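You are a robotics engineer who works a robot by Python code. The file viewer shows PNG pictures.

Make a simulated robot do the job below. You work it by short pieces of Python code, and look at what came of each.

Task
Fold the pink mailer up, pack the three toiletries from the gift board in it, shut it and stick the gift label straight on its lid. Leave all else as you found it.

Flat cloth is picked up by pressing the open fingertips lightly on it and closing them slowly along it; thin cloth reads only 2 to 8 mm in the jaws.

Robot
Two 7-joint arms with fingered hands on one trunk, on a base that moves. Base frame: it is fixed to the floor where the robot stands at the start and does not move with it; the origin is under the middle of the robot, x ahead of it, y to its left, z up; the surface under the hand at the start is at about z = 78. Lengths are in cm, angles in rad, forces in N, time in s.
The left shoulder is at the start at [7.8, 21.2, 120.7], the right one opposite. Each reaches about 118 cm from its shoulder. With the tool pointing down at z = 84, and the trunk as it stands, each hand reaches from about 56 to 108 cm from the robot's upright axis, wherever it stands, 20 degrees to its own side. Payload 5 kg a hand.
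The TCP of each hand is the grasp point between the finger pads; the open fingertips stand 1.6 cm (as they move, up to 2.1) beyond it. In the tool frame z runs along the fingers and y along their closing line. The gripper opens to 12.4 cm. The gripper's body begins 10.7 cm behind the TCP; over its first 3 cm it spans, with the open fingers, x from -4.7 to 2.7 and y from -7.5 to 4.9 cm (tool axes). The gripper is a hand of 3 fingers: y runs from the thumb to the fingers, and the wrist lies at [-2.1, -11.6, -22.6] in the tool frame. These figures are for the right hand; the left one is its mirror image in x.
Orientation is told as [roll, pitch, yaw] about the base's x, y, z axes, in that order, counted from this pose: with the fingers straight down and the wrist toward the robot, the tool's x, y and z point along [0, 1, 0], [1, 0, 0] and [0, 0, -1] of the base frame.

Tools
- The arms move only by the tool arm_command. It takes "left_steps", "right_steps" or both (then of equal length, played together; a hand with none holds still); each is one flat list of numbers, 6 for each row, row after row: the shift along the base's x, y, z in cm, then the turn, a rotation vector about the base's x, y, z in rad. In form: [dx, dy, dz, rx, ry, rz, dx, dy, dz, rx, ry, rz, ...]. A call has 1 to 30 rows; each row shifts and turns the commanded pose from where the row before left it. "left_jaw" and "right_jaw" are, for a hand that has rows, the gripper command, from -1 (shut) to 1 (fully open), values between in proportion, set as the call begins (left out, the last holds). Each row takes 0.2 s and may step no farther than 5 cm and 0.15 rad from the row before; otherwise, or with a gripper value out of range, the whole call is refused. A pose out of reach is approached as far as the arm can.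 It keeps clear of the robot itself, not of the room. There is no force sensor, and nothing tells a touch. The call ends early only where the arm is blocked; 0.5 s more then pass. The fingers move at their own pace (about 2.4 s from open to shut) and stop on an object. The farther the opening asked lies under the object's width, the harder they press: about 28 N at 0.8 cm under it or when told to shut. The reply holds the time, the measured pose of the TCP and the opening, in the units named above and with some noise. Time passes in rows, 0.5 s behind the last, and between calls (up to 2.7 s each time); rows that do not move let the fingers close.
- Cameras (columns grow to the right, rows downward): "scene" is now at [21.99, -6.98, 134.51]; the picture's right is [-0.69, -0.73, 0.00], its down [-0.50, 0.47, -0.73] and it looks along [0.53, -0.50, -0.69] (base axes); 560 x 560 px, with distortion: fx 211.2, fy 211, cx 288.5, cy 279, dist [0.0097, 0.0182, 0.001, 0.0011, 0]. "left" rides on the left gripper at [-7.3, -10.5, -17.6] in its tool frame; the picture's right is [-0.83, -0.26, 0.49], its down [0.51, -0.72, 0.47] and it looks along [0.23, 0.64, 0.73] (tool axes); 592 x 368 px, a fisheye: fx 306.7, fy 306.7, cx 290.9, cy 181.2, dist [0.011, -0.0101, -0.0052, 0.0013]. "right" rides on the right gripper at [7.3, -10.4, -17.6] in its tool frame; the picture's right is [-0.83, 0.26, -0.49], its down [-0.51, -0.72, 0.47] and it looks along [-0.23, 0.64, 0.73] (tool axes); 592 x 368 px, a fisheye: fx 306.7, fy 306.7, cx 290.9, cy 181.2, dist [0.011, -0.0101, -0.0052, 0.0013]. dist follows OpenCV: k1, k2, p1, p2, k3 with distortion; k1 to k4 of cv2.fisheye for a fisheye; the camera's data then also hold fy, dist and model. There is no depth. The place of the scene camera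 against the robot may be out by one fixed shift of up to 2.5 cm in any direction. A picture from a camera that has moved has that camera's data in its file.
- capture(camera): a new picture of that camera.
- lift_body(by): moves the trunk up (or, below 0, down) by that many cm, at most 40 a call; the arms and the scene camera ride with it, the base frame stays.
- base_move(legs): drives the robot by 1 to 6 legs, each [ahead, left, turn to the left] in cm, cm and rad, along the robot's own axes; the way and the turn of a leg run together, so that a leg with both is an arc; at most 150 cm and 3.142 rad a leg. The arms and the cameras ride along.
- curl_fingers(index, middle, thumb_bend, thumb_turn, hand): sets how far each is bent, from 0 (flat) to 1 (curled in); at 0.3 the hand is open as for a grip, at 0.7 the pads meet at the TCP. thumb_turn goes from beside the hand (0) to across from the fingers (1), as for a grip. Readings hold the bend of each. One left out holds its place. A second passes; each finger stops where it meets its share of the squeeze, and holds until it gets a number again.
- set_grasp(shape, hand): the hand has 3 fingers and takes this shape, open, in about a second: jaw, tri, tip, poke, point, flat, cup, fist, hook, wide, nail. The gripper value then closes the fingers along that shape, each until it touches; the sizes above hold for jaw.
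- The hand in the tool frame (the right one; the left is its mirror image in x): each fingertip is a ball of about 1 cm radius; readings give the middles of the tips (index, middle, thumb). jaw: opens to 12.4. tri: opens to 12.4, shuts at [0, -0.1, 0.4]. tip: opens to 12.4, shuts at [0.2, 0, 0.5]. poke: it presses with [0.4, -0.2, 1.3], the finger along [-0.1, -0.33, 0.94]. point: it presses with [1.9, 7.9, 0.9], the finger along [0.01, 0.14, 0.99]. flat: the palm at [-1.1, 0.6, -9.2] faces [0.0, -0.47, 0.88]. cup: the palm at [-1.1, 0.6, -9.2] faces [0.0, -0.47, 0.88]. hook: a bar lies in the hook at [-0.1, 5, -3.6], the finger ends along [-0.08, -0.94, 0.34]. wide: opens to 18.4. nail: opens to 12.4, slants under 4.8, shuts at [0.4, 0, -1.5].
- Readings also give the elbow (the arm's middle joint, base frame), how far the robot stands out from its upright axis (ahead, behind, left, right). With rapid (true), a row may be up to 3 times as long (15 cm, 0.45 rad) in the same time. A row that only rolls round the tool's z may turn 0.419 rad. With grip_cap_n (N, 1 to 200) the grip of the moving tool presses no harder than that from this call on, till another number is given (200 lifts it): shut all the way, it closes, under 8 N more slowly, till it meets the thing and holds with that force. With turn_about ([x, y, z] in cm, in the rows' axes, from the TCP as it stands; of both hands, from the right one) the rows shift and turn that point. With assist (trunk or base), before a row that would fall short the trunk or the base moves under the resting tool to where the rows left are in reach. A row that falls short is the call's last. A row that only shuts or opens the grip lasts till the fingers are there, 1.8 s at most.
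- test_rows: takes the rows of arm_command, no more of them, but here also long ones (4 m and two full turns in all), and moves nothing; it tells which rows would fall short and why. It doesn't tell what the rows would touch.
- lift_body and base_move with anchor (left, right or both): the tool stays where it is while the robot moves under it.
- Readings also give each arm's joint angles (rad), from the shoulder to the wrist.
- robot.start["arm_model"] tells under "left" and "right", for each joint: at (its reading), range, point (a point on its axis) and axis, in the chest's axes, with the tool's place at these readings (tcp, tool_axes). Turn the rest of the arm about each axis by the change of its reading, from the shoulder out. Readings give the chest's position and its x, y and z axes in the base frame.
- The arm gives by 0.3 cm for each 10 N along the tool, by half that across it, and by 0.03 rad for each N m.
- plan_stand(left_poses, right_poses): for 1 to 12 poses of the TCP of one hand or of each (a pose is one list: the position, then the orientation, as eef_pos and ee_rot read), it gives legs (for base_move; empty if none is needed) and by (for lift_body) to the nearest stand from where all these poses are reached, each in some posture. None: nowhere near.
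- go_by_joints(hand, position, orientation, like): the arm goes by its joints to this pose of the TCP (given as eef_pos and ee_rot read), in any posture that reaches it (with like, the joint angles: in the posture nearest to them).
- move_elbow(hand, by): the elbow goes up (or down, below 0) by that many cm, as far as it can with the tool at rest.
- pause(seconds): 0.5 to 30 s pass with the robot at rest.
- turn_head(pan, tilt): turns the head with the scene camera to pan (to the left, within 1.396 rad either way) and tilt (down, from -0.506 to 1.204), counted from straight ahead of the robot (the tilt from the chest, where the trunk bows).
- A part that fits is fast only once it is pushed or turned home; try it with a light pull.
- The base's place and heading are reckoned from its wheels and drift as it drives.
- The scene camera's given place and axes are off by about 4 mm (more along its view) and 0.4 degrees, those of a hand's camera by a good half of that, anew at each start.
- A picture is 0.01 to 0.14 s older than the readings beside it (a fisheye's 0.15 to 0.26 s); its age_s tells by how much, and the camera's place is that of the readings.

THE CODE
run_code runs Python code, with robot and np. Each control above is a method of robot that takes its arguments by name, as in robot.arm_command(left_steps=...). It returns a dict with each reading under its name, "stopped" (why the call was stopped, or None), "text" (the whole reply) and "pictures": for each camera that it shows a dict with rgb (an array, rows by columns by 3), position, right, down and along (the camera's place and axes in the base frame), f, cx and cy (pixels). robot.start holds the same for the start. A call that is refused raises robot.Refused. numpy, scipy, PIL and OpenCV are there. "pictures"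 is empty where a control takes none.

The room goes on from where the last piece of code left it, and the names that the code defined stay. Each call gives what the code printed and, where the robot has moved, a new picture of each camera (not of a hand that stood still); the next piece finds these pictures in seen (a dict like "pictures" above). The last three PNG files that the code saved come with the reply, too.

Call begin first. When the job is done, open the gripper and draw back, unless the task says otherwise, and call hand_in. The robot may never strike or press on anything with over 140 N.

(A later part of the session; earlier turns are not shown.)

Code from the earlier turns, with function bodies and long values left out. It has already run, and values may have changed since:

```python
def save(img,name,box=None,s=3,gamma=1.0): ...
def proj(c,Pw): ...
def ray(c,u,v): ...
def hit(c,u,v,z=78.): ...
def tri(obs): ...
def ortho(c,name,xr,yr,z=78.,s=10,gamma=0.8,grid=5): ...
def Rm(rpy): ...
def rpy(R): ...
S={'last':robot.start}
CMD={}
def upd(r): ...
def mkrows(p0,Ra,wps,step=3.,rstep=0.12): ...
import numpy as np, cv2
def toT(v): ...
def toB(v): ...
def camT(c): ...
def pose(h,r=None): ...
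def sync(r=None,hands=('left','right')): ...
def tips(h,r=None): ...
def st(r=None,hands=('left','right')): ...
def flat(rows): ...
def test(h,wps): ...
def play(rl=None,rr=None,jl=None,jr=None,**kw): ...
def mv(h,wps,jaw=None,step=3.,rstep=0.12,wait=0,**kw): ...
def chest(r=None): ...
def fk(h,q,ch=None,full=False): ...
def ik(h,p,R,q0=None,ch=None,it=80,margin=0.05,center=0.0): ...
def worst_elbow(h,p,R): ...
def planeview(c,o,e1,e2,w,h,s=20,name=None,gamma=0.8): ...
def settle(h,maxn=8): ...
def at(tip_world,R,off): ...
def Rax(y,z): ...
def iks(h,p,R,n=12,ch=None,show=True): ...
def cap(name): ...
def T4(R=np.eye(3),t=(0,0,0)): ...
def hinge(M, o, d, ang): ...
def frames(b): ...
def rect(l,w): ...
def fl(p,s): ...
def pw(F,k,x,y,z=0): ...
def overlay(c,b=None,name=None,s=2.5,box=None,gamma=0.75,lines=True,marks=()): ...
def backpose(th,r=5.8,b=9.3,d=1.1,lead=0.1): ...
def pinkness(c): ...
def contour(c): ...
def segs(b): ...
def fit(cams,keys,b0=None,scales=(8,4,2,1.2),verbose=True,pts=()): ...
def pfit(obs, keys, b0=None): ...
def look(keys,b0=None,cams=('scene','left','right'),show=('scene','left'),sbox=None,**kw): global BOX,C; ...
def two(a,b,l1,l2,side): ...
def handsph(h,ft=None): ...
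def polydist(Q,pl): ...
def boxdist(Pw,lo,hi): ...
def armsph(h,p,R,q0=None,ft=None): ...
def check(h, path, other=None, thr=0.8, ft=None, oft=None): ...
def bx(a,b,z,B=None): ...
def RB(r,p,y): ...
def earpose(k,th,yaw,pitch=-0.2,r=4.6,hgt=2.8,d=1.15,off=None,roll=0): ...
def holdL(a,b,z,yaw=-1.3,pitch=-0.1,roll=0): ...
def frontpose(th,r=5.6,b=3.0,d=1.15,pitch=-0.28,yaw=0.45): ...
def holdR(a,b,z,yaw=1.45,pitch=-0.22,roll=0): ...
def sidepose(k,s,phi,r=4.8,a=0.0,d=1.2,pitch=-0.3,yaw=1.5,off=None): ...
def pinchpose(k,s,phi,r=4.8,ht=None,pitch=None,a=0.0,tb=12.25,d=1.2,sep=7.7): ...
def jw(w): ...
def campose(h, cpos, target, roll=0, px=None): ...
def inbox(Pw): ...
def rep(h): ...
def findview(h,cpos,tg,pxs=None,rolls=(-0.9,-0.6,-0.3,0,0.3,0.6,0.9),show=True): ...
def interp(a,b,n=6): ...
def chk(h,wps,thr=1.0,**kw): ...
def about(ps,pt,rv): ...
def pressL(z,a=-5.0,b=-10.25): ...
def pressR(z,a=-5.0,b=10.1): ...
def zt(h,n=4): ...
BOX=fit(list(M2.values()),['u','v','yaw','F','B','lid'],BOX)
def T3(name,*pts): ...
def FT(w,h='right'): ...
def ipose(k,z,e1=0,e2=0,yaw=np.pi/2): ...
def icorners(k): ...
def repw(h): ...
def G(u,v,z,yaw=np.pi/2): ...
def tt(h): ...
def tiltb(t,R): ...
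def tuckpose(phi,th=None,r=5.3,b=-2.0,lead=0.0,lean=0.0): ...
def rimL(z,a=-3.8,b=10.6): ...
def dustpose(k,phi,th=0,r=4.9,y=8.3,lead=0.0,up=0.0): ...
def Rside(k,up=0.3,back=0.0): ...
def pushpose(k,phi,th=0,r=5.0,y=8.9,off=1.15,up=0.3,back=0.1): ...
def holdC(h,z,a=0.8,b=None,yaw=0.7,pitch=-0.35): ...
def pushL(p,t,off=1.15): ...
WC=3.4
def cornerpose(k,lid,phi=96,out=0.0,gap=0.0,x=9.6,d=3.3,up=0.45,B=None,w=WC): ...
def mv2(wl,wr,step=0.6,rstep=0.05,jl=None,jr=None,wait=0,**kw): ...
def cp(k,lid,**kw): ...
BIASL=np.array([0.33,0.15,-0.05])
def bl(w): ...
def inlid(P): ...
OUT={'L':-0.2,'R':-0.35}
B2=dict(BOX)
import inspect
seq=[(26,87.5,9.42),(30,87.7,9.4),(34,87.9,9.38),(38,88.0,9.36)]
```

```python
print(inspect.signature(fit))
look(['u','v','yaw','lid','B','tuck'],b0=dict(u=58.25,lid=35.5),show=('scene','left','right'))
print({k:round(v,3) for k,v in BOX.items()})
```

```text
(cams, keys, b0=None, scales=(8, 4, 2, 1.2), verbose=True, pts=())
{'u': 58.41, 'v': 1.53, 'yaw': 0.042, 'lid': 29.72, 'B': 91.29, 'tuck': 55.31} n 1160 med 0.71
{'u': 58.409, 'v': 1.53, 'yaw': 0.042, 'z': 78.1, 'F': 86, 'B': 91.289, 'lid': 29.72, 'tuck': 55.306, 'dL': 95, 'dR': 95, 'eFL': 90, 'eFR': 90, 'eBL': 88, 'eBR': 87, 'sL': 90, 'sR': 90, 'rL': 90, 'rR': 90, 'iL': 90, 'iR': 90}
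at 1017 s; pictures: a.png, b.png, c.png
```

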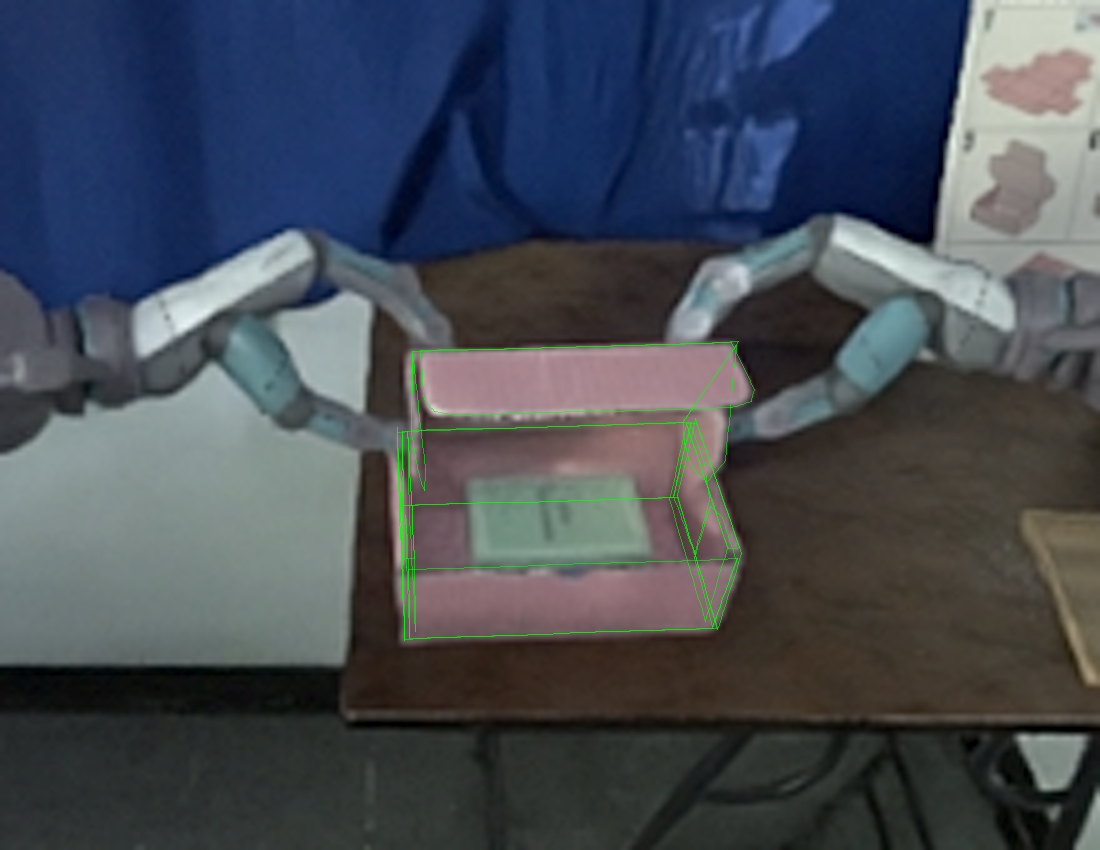

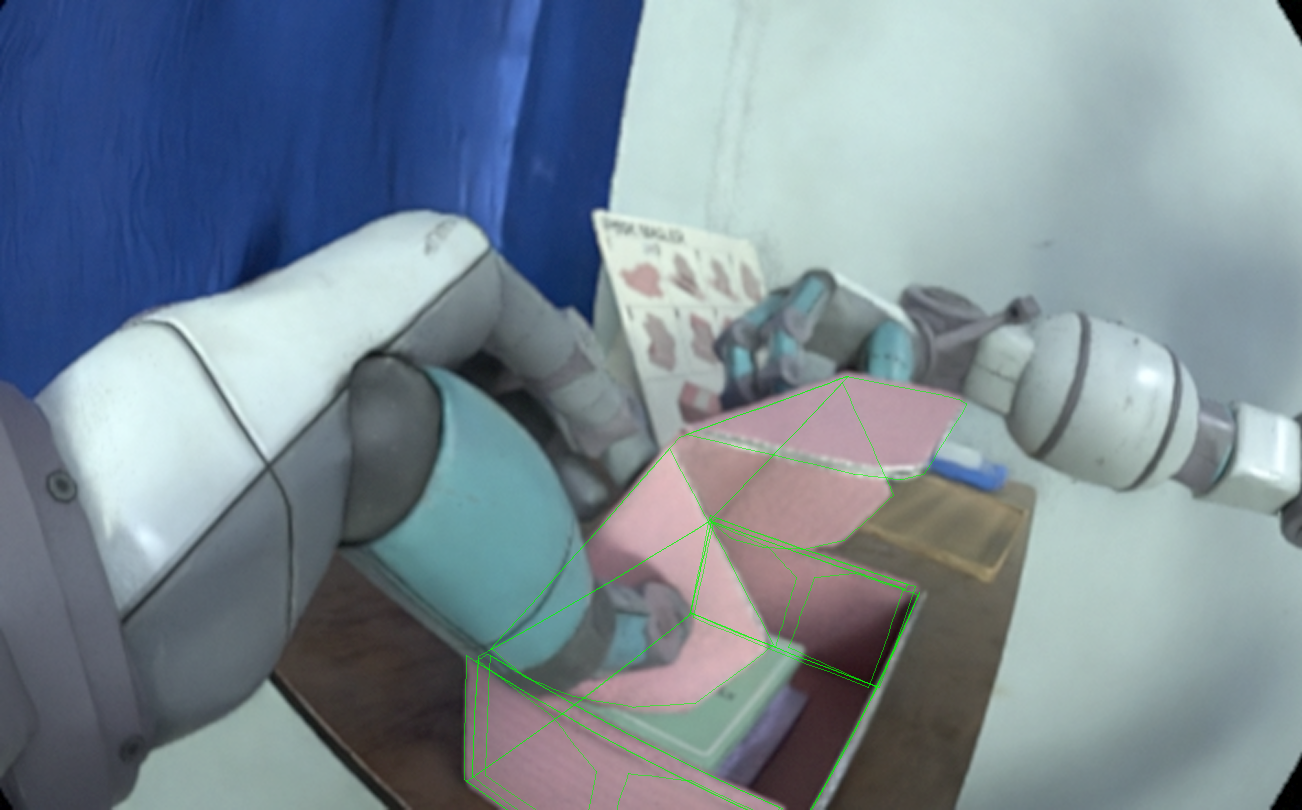

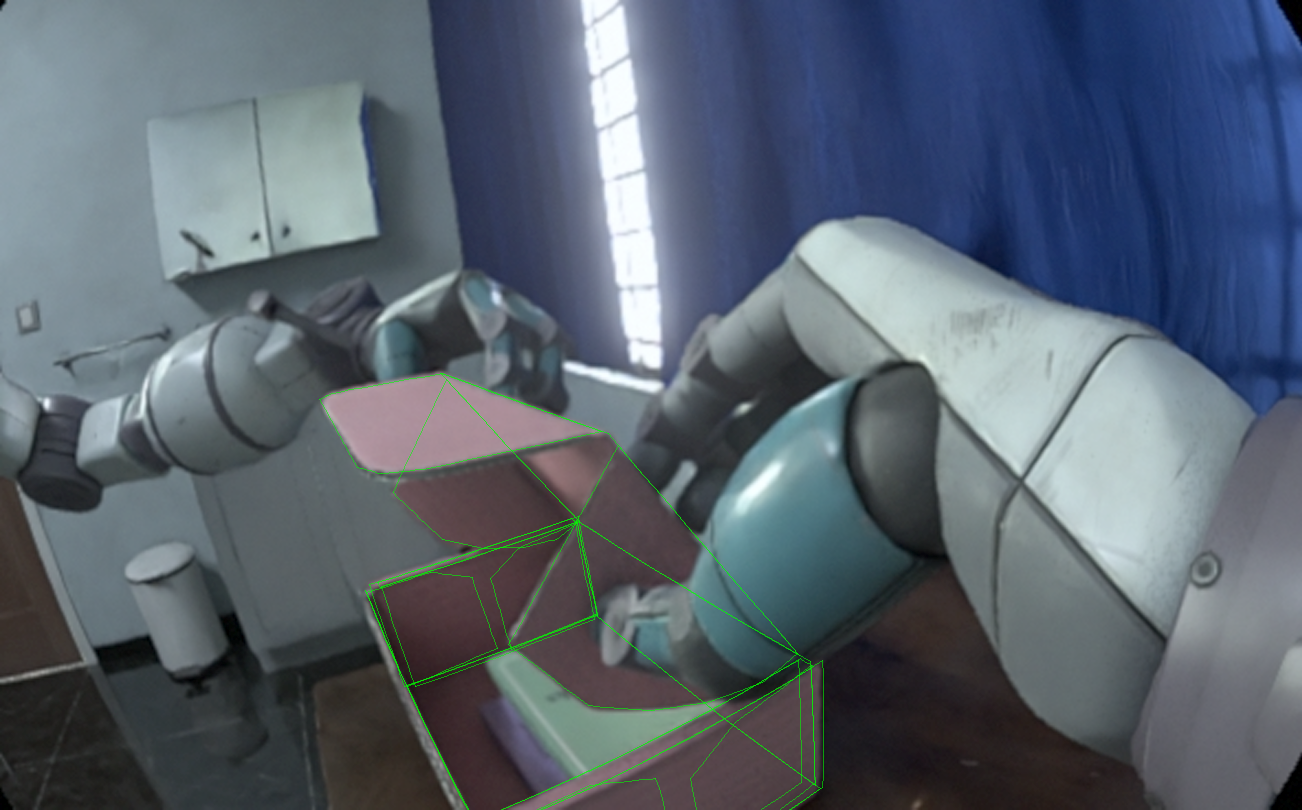

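```python
B3=dict(B2,u=58.4,v=1.72,yaw=0.05)
BOX.update(B3)
seq=[(39,88.5,9.36),(42,88.7,9.33),(46,89,9.3)]
print(mv2([bl(cp('L',l,out=OUT['L'],B=b,x=x)) for l,b,x in seq],[cp('R',l,out=OUT['R'],B=b,x=x) for l,b,x in seq],step=0.35,rstep=0.03,wait=3))
rep('left');rep('right')
look(['u','v','yaw','lid','B','tuck'],b0=dict(lid=42,B=90,tuck=54,dL=95,dR=95),show=('scene','left','right'))
```

```text
[0. 0.]
3.42 [[0.62, 7.48, 15.3], [2.42, 8.29, 13.94], [-1.91, 10.48, 11.57]] [-0.3  -0.19  0.04] [0.002 0.006 0.001]
3.23 [[0.4, -7.37, 15.33], [2.27, -8.35, 13.89], [-2.18, -10.41, 11.71]] [-0.12 -0.05  0.08] [-0.005 -0.001 -0.002]
{'u': 57.93, 'v': 1.41, 'yaw': 0.042, 'lid': 40.06, 'B': 90.83, 'tuck': 54.94} n 1237 med 0.78
at 1019 s; pictures: scene, right, left, a.png, b.png, c.png
```

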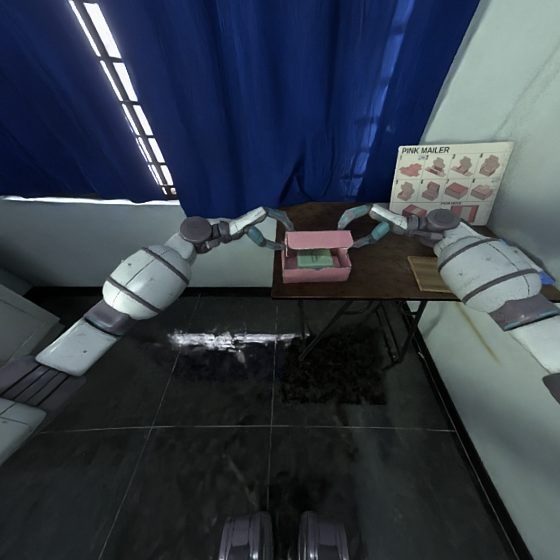

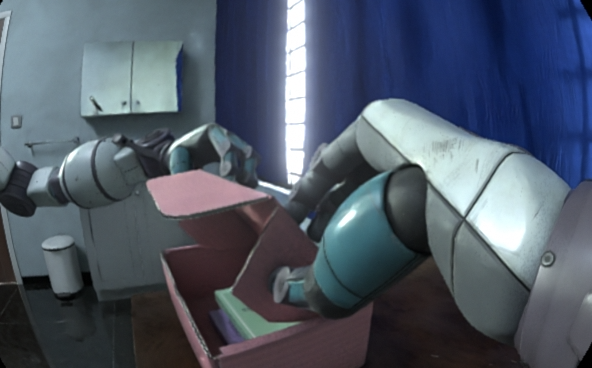

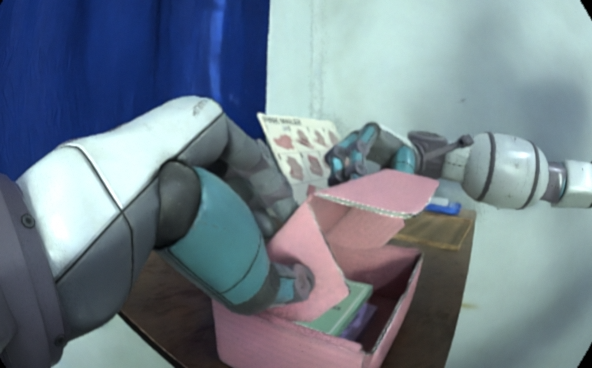

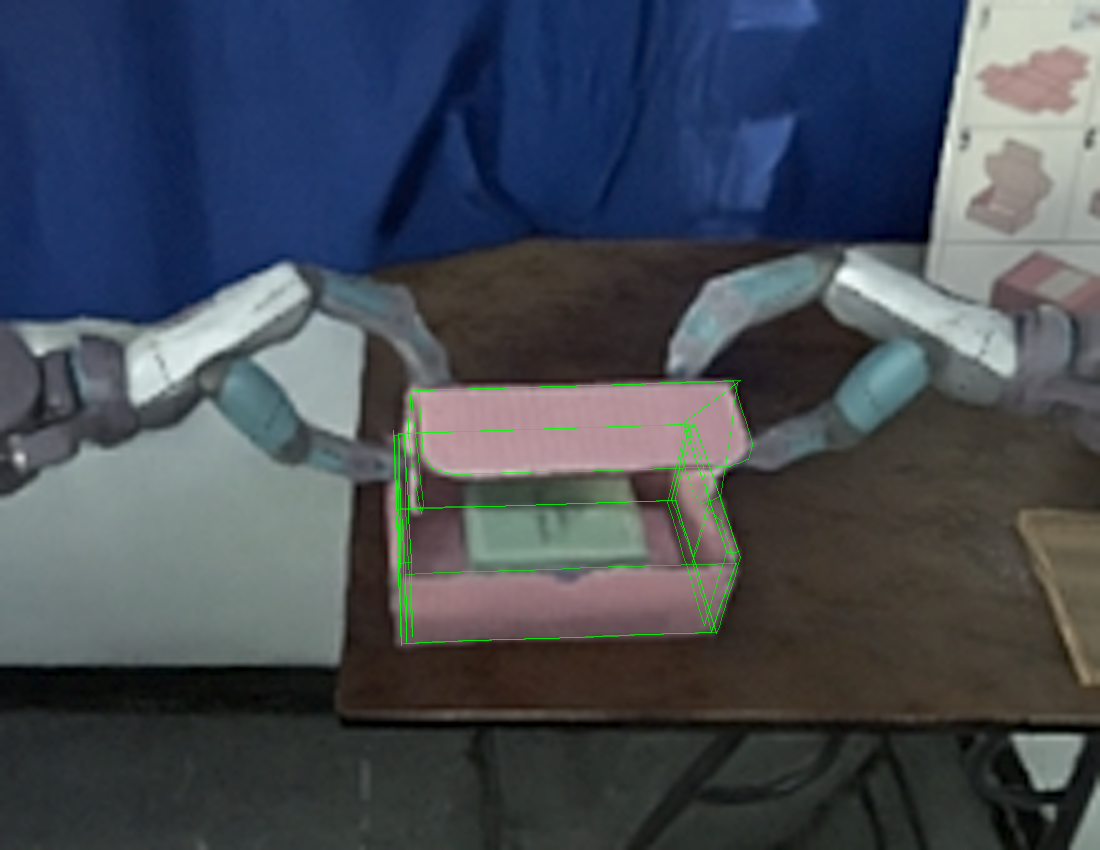

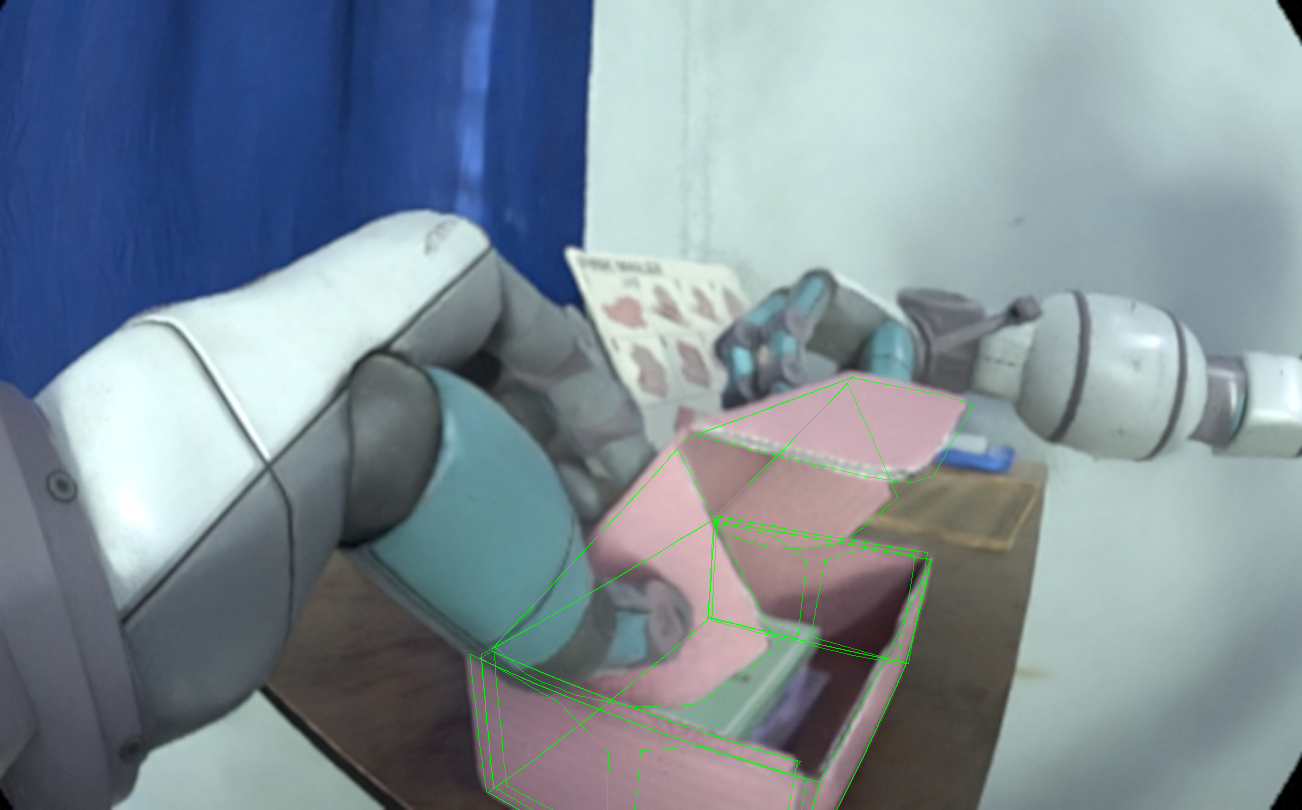

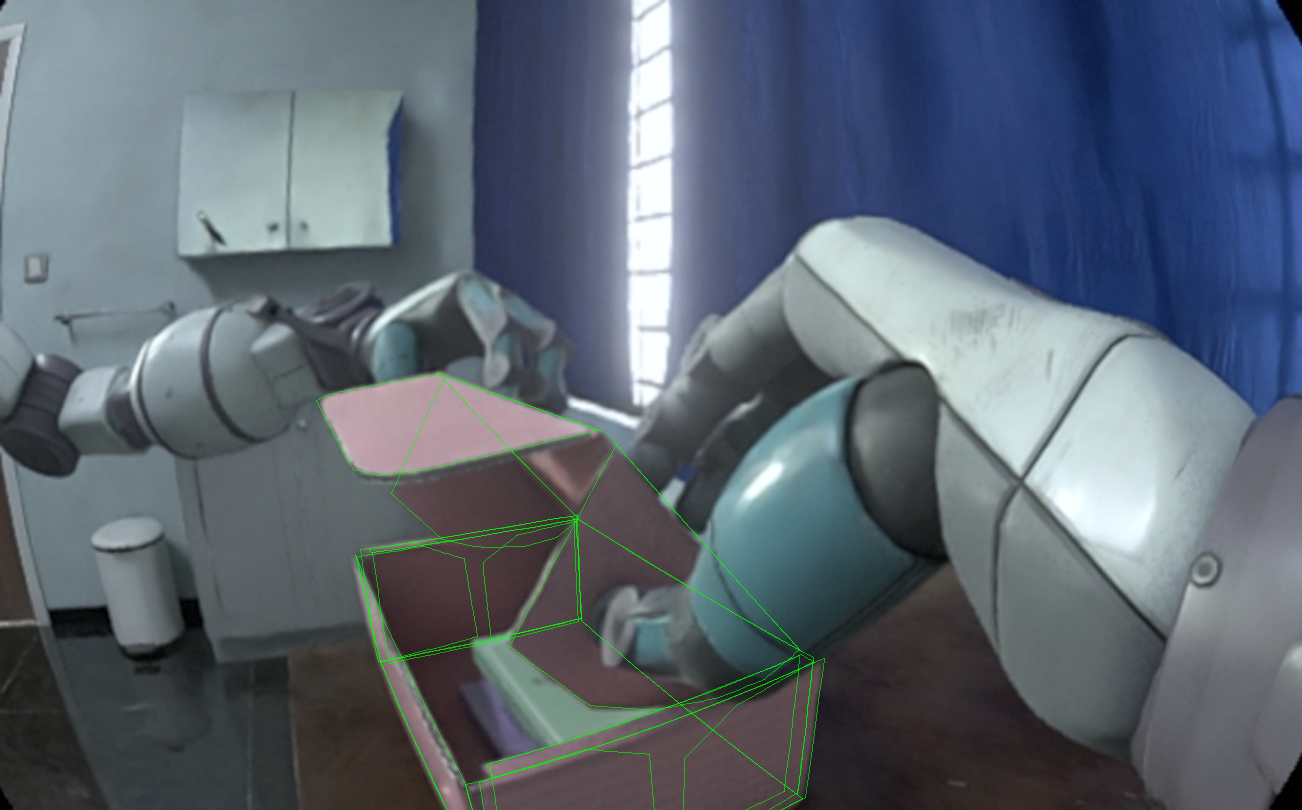

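```python
B4=dict(B2,u=58.15,v=1.68,yaw=0.048)
BOX.update(B4)
seq=[(46,89.5,9.3),(49,89.7,9.3),(52,90,9.3),(54,90,9.3)]
print(mv2([bl(cp('L',l,out=OUT['L'],B=b,x=x)) for l,b,x in seq],[cp('R',l,out=OUT['R'],B=b,x=x) for l,b,x in seq],step=0.35,rstep=0.03,wait=1))
rep('left');rep('right')
print(mv2([bl(cp('L',54,out=0.6,B=90,x=9.3))],[cp('R',54,out=0.55,B=90,x=9.3)],step=0.2,rstep=0.03,wait=3))
rep('left');rep('right')
look(['u','v','yaw','lid','B','tuck','dL','dR'],b0=dict(lid=50,B=90,tuck=54,dL=89,dR=89),show=('scene','left','right'))
```

```text
[0. 0.]
3.44 [[-0.63, 7.51, 14.19], [1.38, 8.46, 13.14], [-2.62, 10.71, 10.12]] [-0.24 -0.04 -0.01] [-0.002 -0.001  0.004]
3.23 [[-0.88, -7.59, 14.19], [1.23, -8.41, 13.15], [-2.81, -10.46, 10.28]] [-0.07 -0.12  0.1 ] [ 0.002 -0.003 -0.001]
[0. 0.]
3.49 [[-0.6, 8.26, 14.27], [1.38, 9.1, 13.34], [-2.66, 11.42, 10.24]] [-0.28 -0.13  0.11] [-0.002 -0.001  0.004]
3.49 [[-0.72, -8.24, 14.3], [1.41, -9.11, 13.41], [-2.75, -11.3, 10.31]] [-0.01 -0.05  0.13] [ 0.002 -0.003 -0.001]
{'u': 57.7, 'v': 1.53, 'yaw': 0.041, 'lid': 48.13, 'B': 91.3, 'tuck': 56.65, 'dL': 97.9, 'dR': 84.08} n 1161 med 0.71
at 1023 s; pictures: scene, right, left, a.png, b.png, c.png
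```

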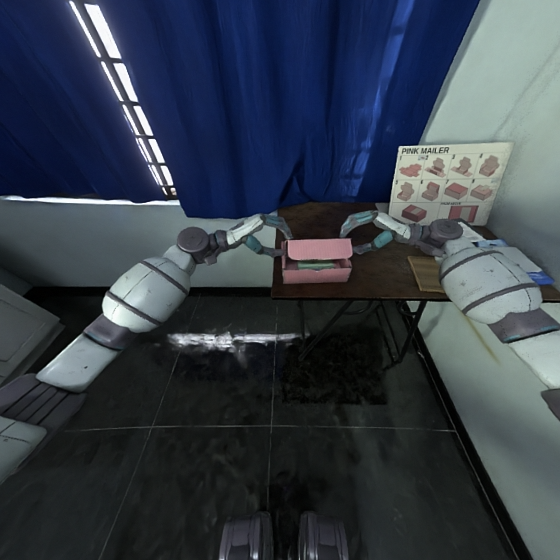

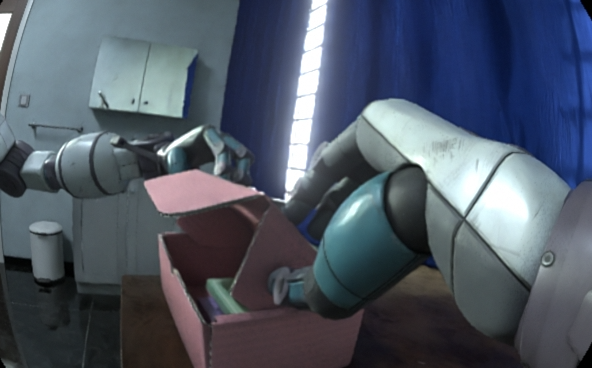

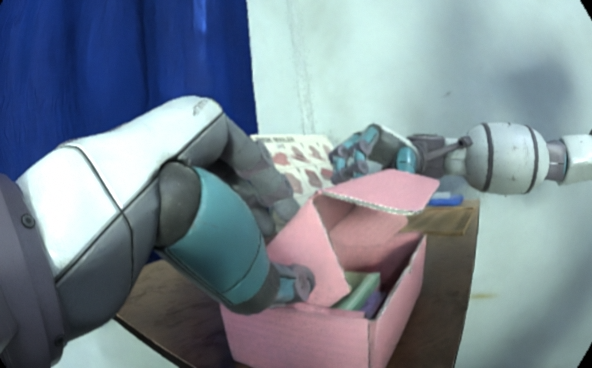

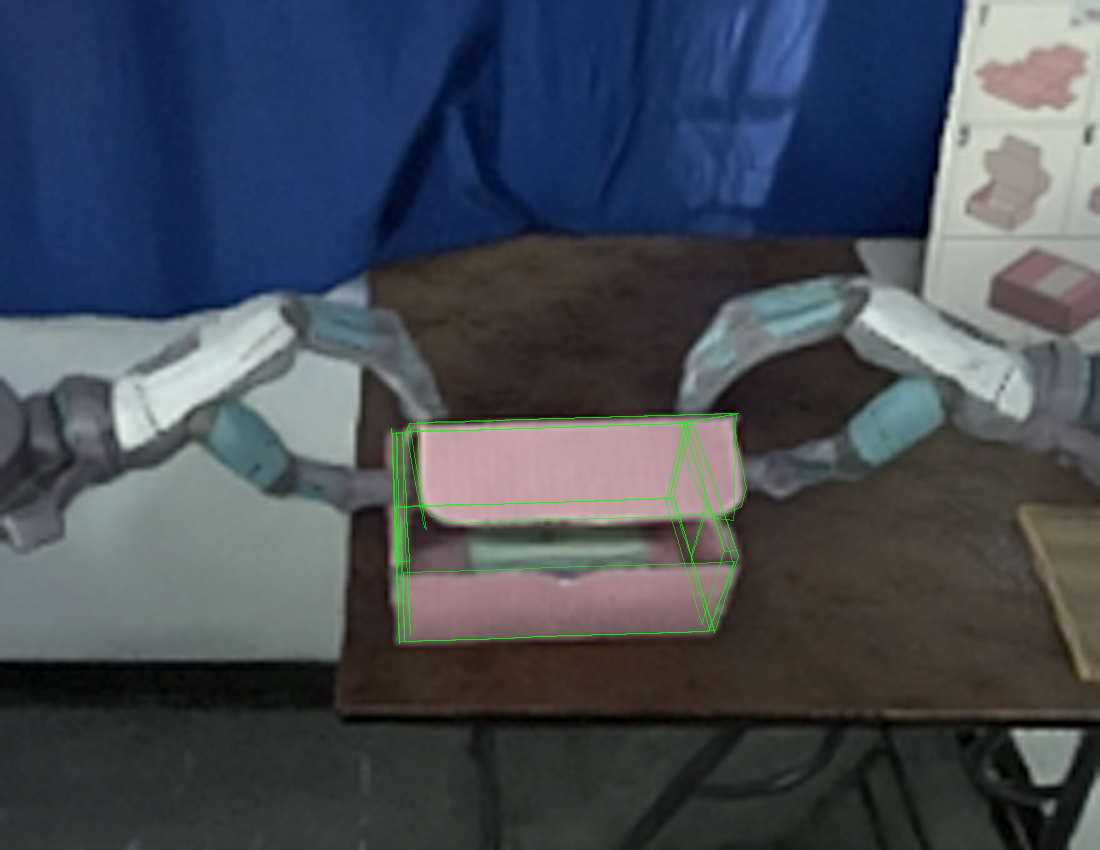

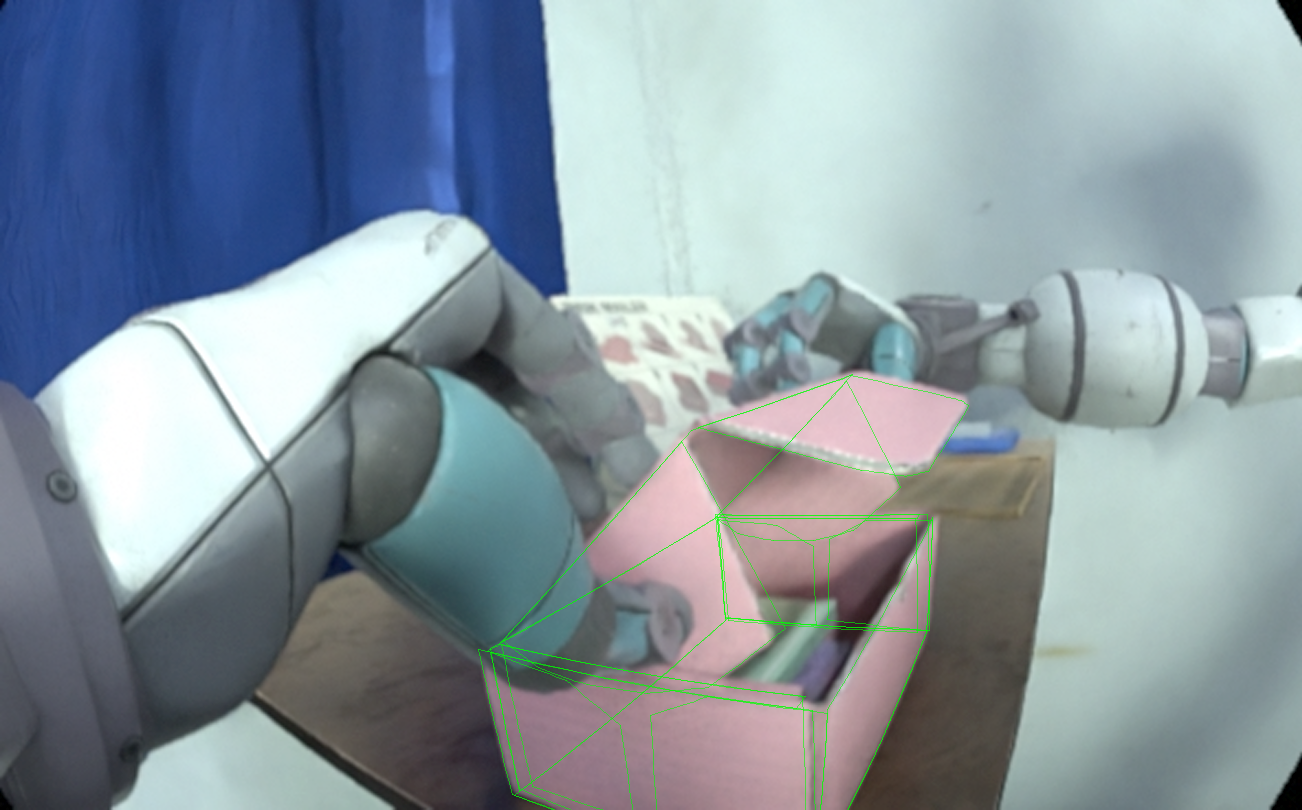

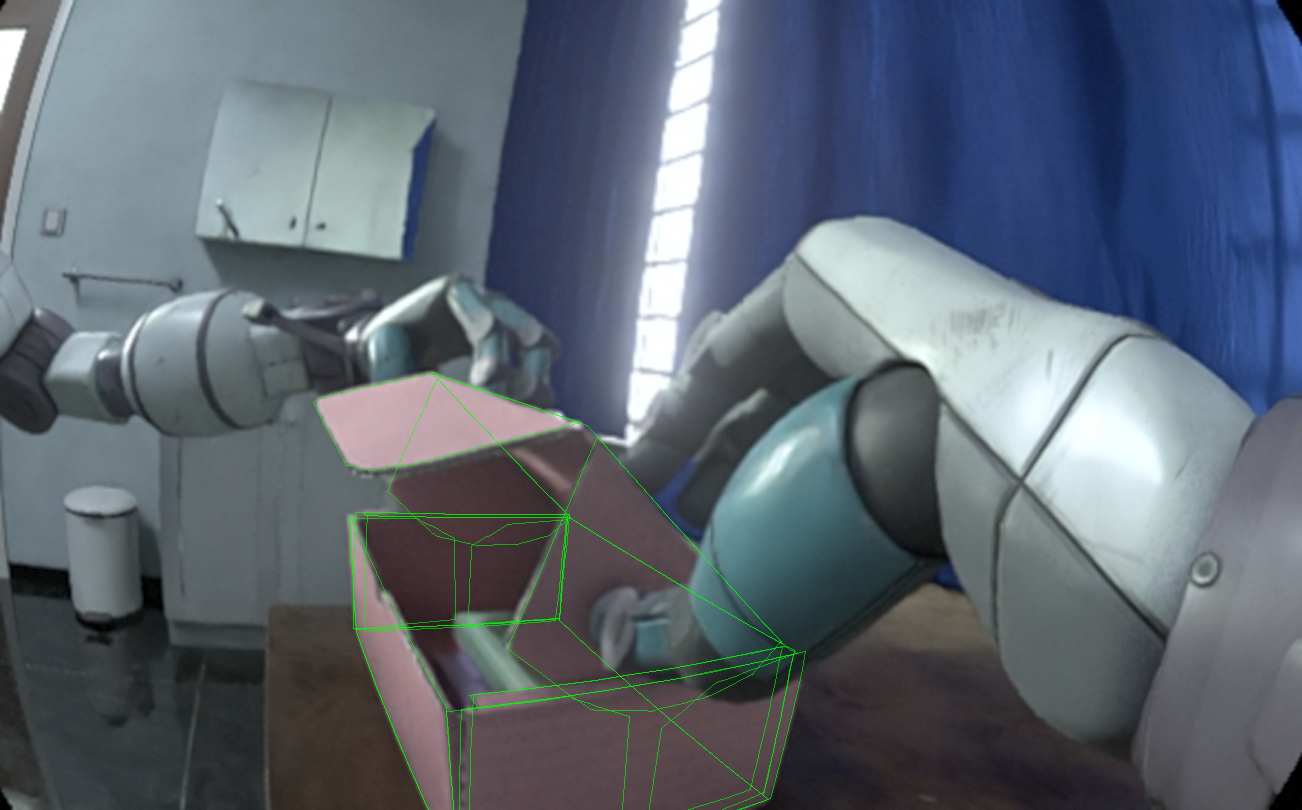

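```python
B5=dict(BOX,u=57.8,v=1.62,yaw=0.044,B=91,lid=48.7,tuck=56,dL=89,dR=89)
BOX.update(B5)
st()
WS=3.8
def straddle(th,phi,r=3.5,b=0.3,w=None,gF=0.0,gT=0.0,h='right'):
    w=WS if w is None else w
    bb=dict(BOX,lid=th-(BOX['B']-90),tuck=phi); F=frames(bb)
    T=pw(F,'tuck',r,b,-1.2-gT); ft=FT(w,h); yb=F['lid'][:3,1]
    bvec=np.array([-np.sin(BOX['yaw']),np.cos(BOX['yaw']),0]); avec=np.array([np.cos(BOX['yaw']),np.sin(BOX['yaw']),0])
    def mk(t):
        z=avec*np.sin(t)-np.array([0,0,1.])*np.cos(t); y=avec*np.cos(t)+np.array([0,0,1.])*np.sin(t)
        R=np.array([np.cross(y,z),y,z]).T; p=T-R@ft[2]
        q=np.linalg.inv(F['lid'])@np.r_[p+R@ft[0],1]
        return p,R,q
    lo,hi=-0.9,1.5
    for i in range(30):
        m=(lo+hi)/2
        if mk(m)[2][2]>-1.22-gF: lo=m
        else: hi=m
    p,R,q=mk(lo)
    return (p,R),bb,lo,q[0]
for th,phi in [(50,56),(50,70),(51,85),(53,100),(55,104),(60,104),(65,103),(70,100)]:
    w,bb,t,x=straddle(th,phi)
    F=frames(bb)
    print(th,phi,np.round(inbox(w[0]),2),round(t,2),round(x,2),'tip',np.round(inbox(pw(F,'tuck',6.8,0,0)),2),'thumb',np.round(inbox(w[0]+w[1]@FT(WS)[2]),2))
F=frames(BOX); print(F.keys()); print(inbox(pw(F,'F',7.3,0,0)) if 'F' in F else None)
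```

```text
left p [56.4  11.86 90.4 ] rpy [-0.628 -0.784 -0.711] w 3.49 err [-0.28 -0.13  0.11] [-0.002 -0.001  0.004] 
   q [1.063, 0.569, -0.593, 1.634, 2.005, -0.698, -0.749] el [12. 57. 87.] bend [0.59, 0.59, 0.59, 1.0] 
   tips [[57.15, 9.9, 92.37], [59.09, 10.84, 91.44], [54.94, 12.96, 88.34]]
right p [57.33 -8.61 90.47] rpy [ 0.625 -0.786  0.812] w 3.49 err [-0.01 -0.05  0.13] [ 0.002 -0.003 -0.001] 
   q [1.089, 0.73, -0.471, 1.386, 2.323, -1.096, -1.0] el [ 10. -40.  92.] bend [0.59, 0.6, 0.59, 1.0] 
   tips [[57.83, -6.58, 92.4], [60.0, -7.35, 91.51], [55.95, -9.74, 88.41]]
50 56 [-4.07  0.3  16.06] -0.05 11.23 tip [-9.87 -0.   13.78] thumb [-7.03  0.3  15.84]
50 70 [-4.07  0.3  15.58] 0.1 11.15 tip [-9.22 -0.   12.26] thumb [-6.97  0.3  14.94]
51 85 [-4.    0.3  14.85] 0.24 10.89 tip [-8.2  -0.   10.59] thumb [-6.77  0.3  13.8 ]
53 100 [-3.78  0.3  13.91] 0.36 10.34 tip [-6.85 -0.    9.06] thumb [-6.42  0.3  12.55]
55 104 [-3.83  0.3  13.4 ] 0.4 10.13 tip [-6.46 -0.    8.41] thumb [-6.4   0.3  11.92]
60 104 [-4.32  0.3  12.47] 0.49 10.13 tip [-6.51 -0.    7.26] thumb [-6.75  0.3  10.77]
65 103 [-4.78  0.3  11.52] 0.58 10.18 tip [-6.57 -0.    6.14] thumb [-7.06  0.3   9.62]
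70 100 [-5.26  0.3  10.58] 0.66 10.34 tip [-6.77 -0.    5.05] thumb [-7.38  0.3   8.51]
dict_keys(['base', 'F', 'B', 'eFL', 'eFR', 'eBL', 'eBR', 'lid', 'tuck', 'dL', 'dR', 'sL', 'rL', 'iL', 'sR', 'rR', 'iR'])
[-7.26 -0.    7.28]
at 1023 s; pictures: none, as the robot has not moved
```

```python
p0,R0=CMD['right']
F=frames(BOX); nout=-F['lid'][:3,2]; bvec=F['lid'][:3,1]*np.sign(F['lid'][1,1])
print(nout,bvec)
s0=straddle(50,56,gF=0.5,gT=0.6,b=-0.5)[0]
w1=(p0+nout*0.8-bvec*0.5,R0); w2=(p0+nout*2.5-bvec*4+np.array([0,0,1]),R0)
w3=(p0+nout*2.5-bvec*5+np.array([0,0,7]),R0)
w4=(s0[0]+np.array([0,-7,6]),s0[1]); w5=(s0[0]+np.array([0,0,4]),s0[1])
PATH=[w1,w2,w3,w4,w5,s0]
chk('right',PATH,thr=0.8,ft=FT(3.6,'right'),other=CMD['left'],oft=FT(3.4,'left'))
test('right',PATH+[straddle(th,phi,b=-0.5)[0] for th,phi in [(50,70),(51,85),(53,100),(60,104),(67,103)]])
q=np.array(S['last']['right_joint_angles']) if 'right_joint_angles' in S['last'] else None
print([k for k in S['last'].keys()])
```

```text
[0.64616379 0.02844957 0.76266833] [-0.0439858   0.99903216  0.        ]
  clear: idxtip/lid -0.1@0, thbtip/dR 0.4@0, midtip/lid 0.5@35, idx/lid 0.6@0, thbtip/tuck 0.6@35, midtip/dR 0.7@0, idx/dR 0.7@0, idxtip/dR 0.8@2 | q [ 1.69  0.76 -1.16  2.02  0.8  -1.51  1.08]
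every row is in reach
right fingertips at the last pose, as now bent (base frame): [[54.0, -12.2, 90.5], [53.4, -14.6, 90.5], [49.3, -12.1, 87.5]]
['stopped', 'text', 't', 'left_eef_pos', 'left_ee_rot', 'left_gripper_width', 'left_shape', 'left_bend', 'left_fingertips', 'left_joint angles', 'left_elbow', 'right_eef_pos', 'right_ee_rot', 'right_gripper_width', 'right_shape', 'right_bend', 'right_fingertips', 'right_joint angles', 'right_elbow', "left joints allow a turn about the tool's z of", "right joints allow a turn about the tool's z of", 'trunk travel left (down, up)', 'robot x, y, heading', 'stands out', 'chest position', 'chest axes', 'head pan, tilt', 'pictures']
at 1023 s; pictures: scene
```

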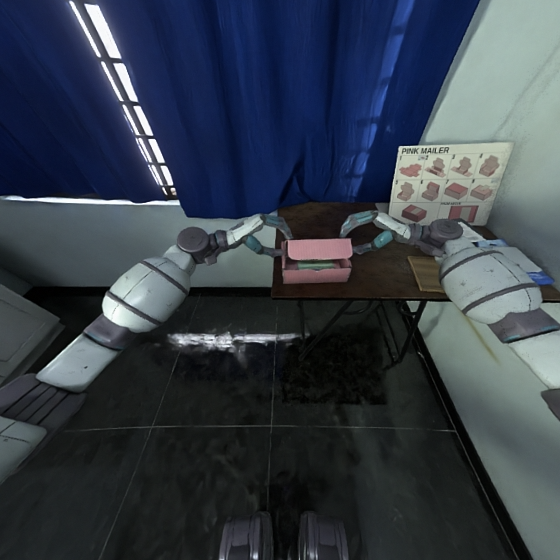

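```python
print(mv('right',[w1,w2],step=0.6,rstep=0.05))
print(mv('right',[w3,w4,w5],step=2.0,rstep=0.1,jaw=jw(WS),wait=3))
rep('left');rep('right')
look(['u','v','yaw','lid','B','tuck'],show=('scene','left','right'))
import types
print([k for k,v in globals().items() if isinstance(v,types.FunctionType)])
```

```text
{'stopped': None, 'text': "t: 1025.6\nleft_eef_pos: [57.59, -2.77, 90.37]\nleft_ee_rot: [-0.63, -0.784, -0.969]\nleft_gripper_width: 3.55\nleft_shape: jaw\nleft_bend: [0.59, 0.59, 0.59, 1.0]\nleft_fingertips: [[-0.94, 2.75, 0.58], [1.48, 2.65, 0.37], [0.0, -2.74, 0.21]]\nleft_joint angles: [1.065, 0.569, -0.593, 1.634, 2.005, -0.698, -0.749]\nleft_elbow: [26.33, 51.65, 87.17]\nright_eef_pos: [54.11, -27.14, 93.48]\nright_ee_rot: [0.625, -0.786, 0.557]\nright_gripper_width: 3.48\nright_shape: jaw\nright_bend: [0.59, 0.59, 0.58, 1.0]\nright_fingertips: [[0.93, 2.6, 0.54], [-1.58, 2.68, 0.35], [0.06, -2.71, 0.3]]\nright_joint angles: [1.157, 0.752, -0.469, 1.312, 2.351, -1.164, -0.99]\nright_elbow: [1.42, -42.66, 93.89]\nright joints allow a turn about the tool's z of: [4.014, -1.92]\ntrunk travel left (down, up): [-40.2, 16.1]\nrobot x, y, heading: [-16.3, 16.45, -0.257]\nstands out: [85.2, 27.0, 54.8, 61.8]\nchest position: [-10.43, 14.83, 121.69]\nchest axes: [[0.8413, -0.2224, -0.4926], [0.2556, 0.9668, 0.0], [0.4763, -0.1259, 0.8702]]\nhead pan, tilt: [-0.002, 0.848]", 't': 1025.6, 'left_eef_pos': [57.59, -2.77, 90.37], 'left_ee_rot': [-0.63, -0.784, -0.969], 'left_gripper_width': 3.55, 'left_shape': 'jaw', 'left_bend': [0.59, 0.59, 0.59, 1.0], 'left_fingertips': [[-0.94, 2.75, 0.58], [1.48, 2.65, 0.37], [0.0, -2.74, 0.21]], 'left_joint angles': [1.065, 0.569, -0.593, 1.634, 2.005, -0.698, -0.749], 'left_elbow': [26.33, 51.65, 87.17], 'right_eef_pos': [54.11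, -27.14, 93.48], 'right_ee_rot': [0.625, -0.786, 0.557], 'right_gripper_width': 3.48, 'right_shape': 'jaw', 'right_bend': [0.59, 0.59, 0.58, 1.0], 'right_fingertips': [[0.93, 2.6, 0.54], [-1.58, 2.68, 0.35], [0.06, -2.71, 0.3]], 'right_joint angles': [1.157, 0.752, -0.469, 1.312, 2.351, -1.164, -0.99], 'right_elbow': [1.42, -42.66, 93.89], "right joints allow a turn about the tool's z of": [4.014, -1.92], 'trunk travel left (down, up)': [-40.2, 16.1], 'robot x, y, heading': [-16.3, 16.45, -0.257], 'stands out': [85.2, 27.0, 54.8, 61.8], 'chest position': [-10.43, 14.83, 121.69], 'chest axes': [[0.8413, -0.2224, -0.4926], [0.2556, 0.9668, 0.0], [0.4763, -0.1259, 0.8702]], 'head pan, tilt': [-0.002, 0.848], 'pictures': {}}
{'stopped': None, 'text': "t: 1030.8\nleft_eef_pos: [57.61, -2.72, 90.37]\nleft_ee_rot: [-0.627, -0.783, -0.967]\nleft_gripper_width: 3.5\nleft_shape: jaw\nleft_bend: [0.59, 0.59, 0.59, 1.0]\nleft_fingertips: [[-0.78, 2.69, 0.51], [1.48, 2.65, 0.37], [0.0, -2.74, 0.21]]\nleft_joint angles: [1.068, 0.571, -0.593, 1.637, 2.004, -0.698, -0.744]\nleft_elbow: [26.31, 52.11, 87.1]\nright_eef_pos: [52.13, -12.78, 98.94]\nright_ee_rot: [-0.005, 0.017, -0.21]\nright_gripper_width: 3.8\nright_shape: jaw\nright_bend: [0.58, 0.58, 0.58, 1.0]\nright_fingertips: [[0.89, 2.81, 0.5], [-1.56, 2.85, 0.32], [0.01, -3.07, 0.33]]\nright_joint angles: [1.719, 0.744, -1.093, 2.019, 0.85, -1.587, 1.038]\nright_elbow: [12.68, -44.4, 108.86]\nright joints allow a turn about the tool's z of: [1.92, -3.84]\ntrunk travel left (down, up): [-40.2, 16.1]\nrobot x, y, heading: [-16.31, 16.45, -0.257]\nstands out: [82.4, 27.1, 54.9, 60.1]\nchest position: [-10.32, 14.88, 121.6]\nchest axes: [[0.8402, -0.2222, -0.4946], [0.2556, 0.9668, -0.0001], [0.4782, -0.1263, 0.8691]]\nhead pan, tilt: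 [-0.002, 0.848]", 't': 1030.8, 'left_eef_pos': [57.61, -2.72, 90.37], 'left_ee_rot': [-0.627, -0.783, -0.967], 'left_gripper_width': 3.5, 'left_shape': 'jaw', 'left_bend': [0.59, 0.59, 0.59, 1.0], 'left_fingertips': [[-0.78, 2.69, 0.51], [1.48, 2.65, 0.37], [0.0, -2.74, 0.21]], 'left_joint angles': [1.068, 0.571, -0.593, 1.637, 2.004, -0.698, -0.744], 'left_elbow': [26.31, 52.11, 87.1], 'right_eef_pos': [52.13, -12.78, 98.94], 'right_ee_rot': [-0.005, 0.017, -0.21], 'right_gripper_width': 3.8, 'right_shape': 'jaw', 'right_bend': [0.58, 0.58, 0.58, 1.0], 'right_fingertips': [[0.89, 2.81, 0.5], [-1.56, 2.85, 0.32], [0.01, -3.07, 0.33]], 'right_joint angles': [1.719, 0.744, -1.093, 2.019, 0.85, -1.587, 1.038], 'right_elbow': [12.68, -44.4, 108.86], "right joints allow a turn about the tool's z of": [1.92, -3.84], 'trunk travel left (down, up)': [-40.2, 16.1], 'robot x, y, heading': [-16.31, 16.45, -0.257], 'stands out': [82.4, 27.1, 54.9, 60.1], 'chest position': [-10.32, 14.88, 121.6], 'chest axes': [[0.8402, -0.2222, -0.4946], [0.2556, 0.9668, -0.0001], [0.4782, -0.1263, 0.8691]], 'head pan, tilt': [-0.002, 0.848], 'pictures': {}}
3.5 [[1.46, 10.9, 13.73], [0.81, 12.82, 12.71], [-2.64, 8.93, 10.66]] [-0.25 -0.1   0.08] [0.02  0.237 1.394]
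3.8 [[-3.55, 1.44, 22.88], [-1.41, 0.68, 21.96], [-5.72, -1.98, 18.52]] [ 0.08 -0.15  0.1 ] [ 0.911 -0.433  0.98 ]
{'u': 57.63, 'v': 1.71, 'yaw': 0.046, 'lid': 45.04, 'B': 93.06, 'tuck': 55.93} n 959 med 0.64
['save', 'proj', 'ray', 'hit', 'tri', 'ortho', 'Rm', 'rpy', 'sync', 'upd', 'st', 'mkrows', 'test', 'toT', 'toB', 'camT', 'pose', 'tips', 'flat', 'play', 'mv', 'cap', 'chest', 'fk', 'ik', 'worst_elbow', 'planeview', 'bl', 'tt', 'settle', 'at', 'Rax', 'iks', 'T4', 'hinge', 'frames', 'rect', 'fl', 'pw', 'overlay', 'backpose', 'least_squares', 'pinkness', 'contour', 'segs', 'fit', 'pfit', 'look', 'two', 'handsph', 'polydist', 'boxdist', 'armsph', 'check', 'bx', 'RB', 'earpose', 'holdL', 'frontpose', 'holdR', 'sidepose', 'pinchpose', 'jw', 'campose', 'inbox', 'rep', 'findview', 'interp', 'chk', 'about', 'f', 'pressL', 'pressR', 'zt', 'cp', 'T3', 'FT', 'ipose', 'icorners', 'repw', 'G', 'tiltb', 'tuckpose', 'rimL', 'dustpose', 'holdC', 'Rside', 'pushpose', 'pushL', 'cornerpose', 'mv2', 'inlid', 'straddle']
at 1031 s; pictures: scene, right, a.png, b.png, c.png
```

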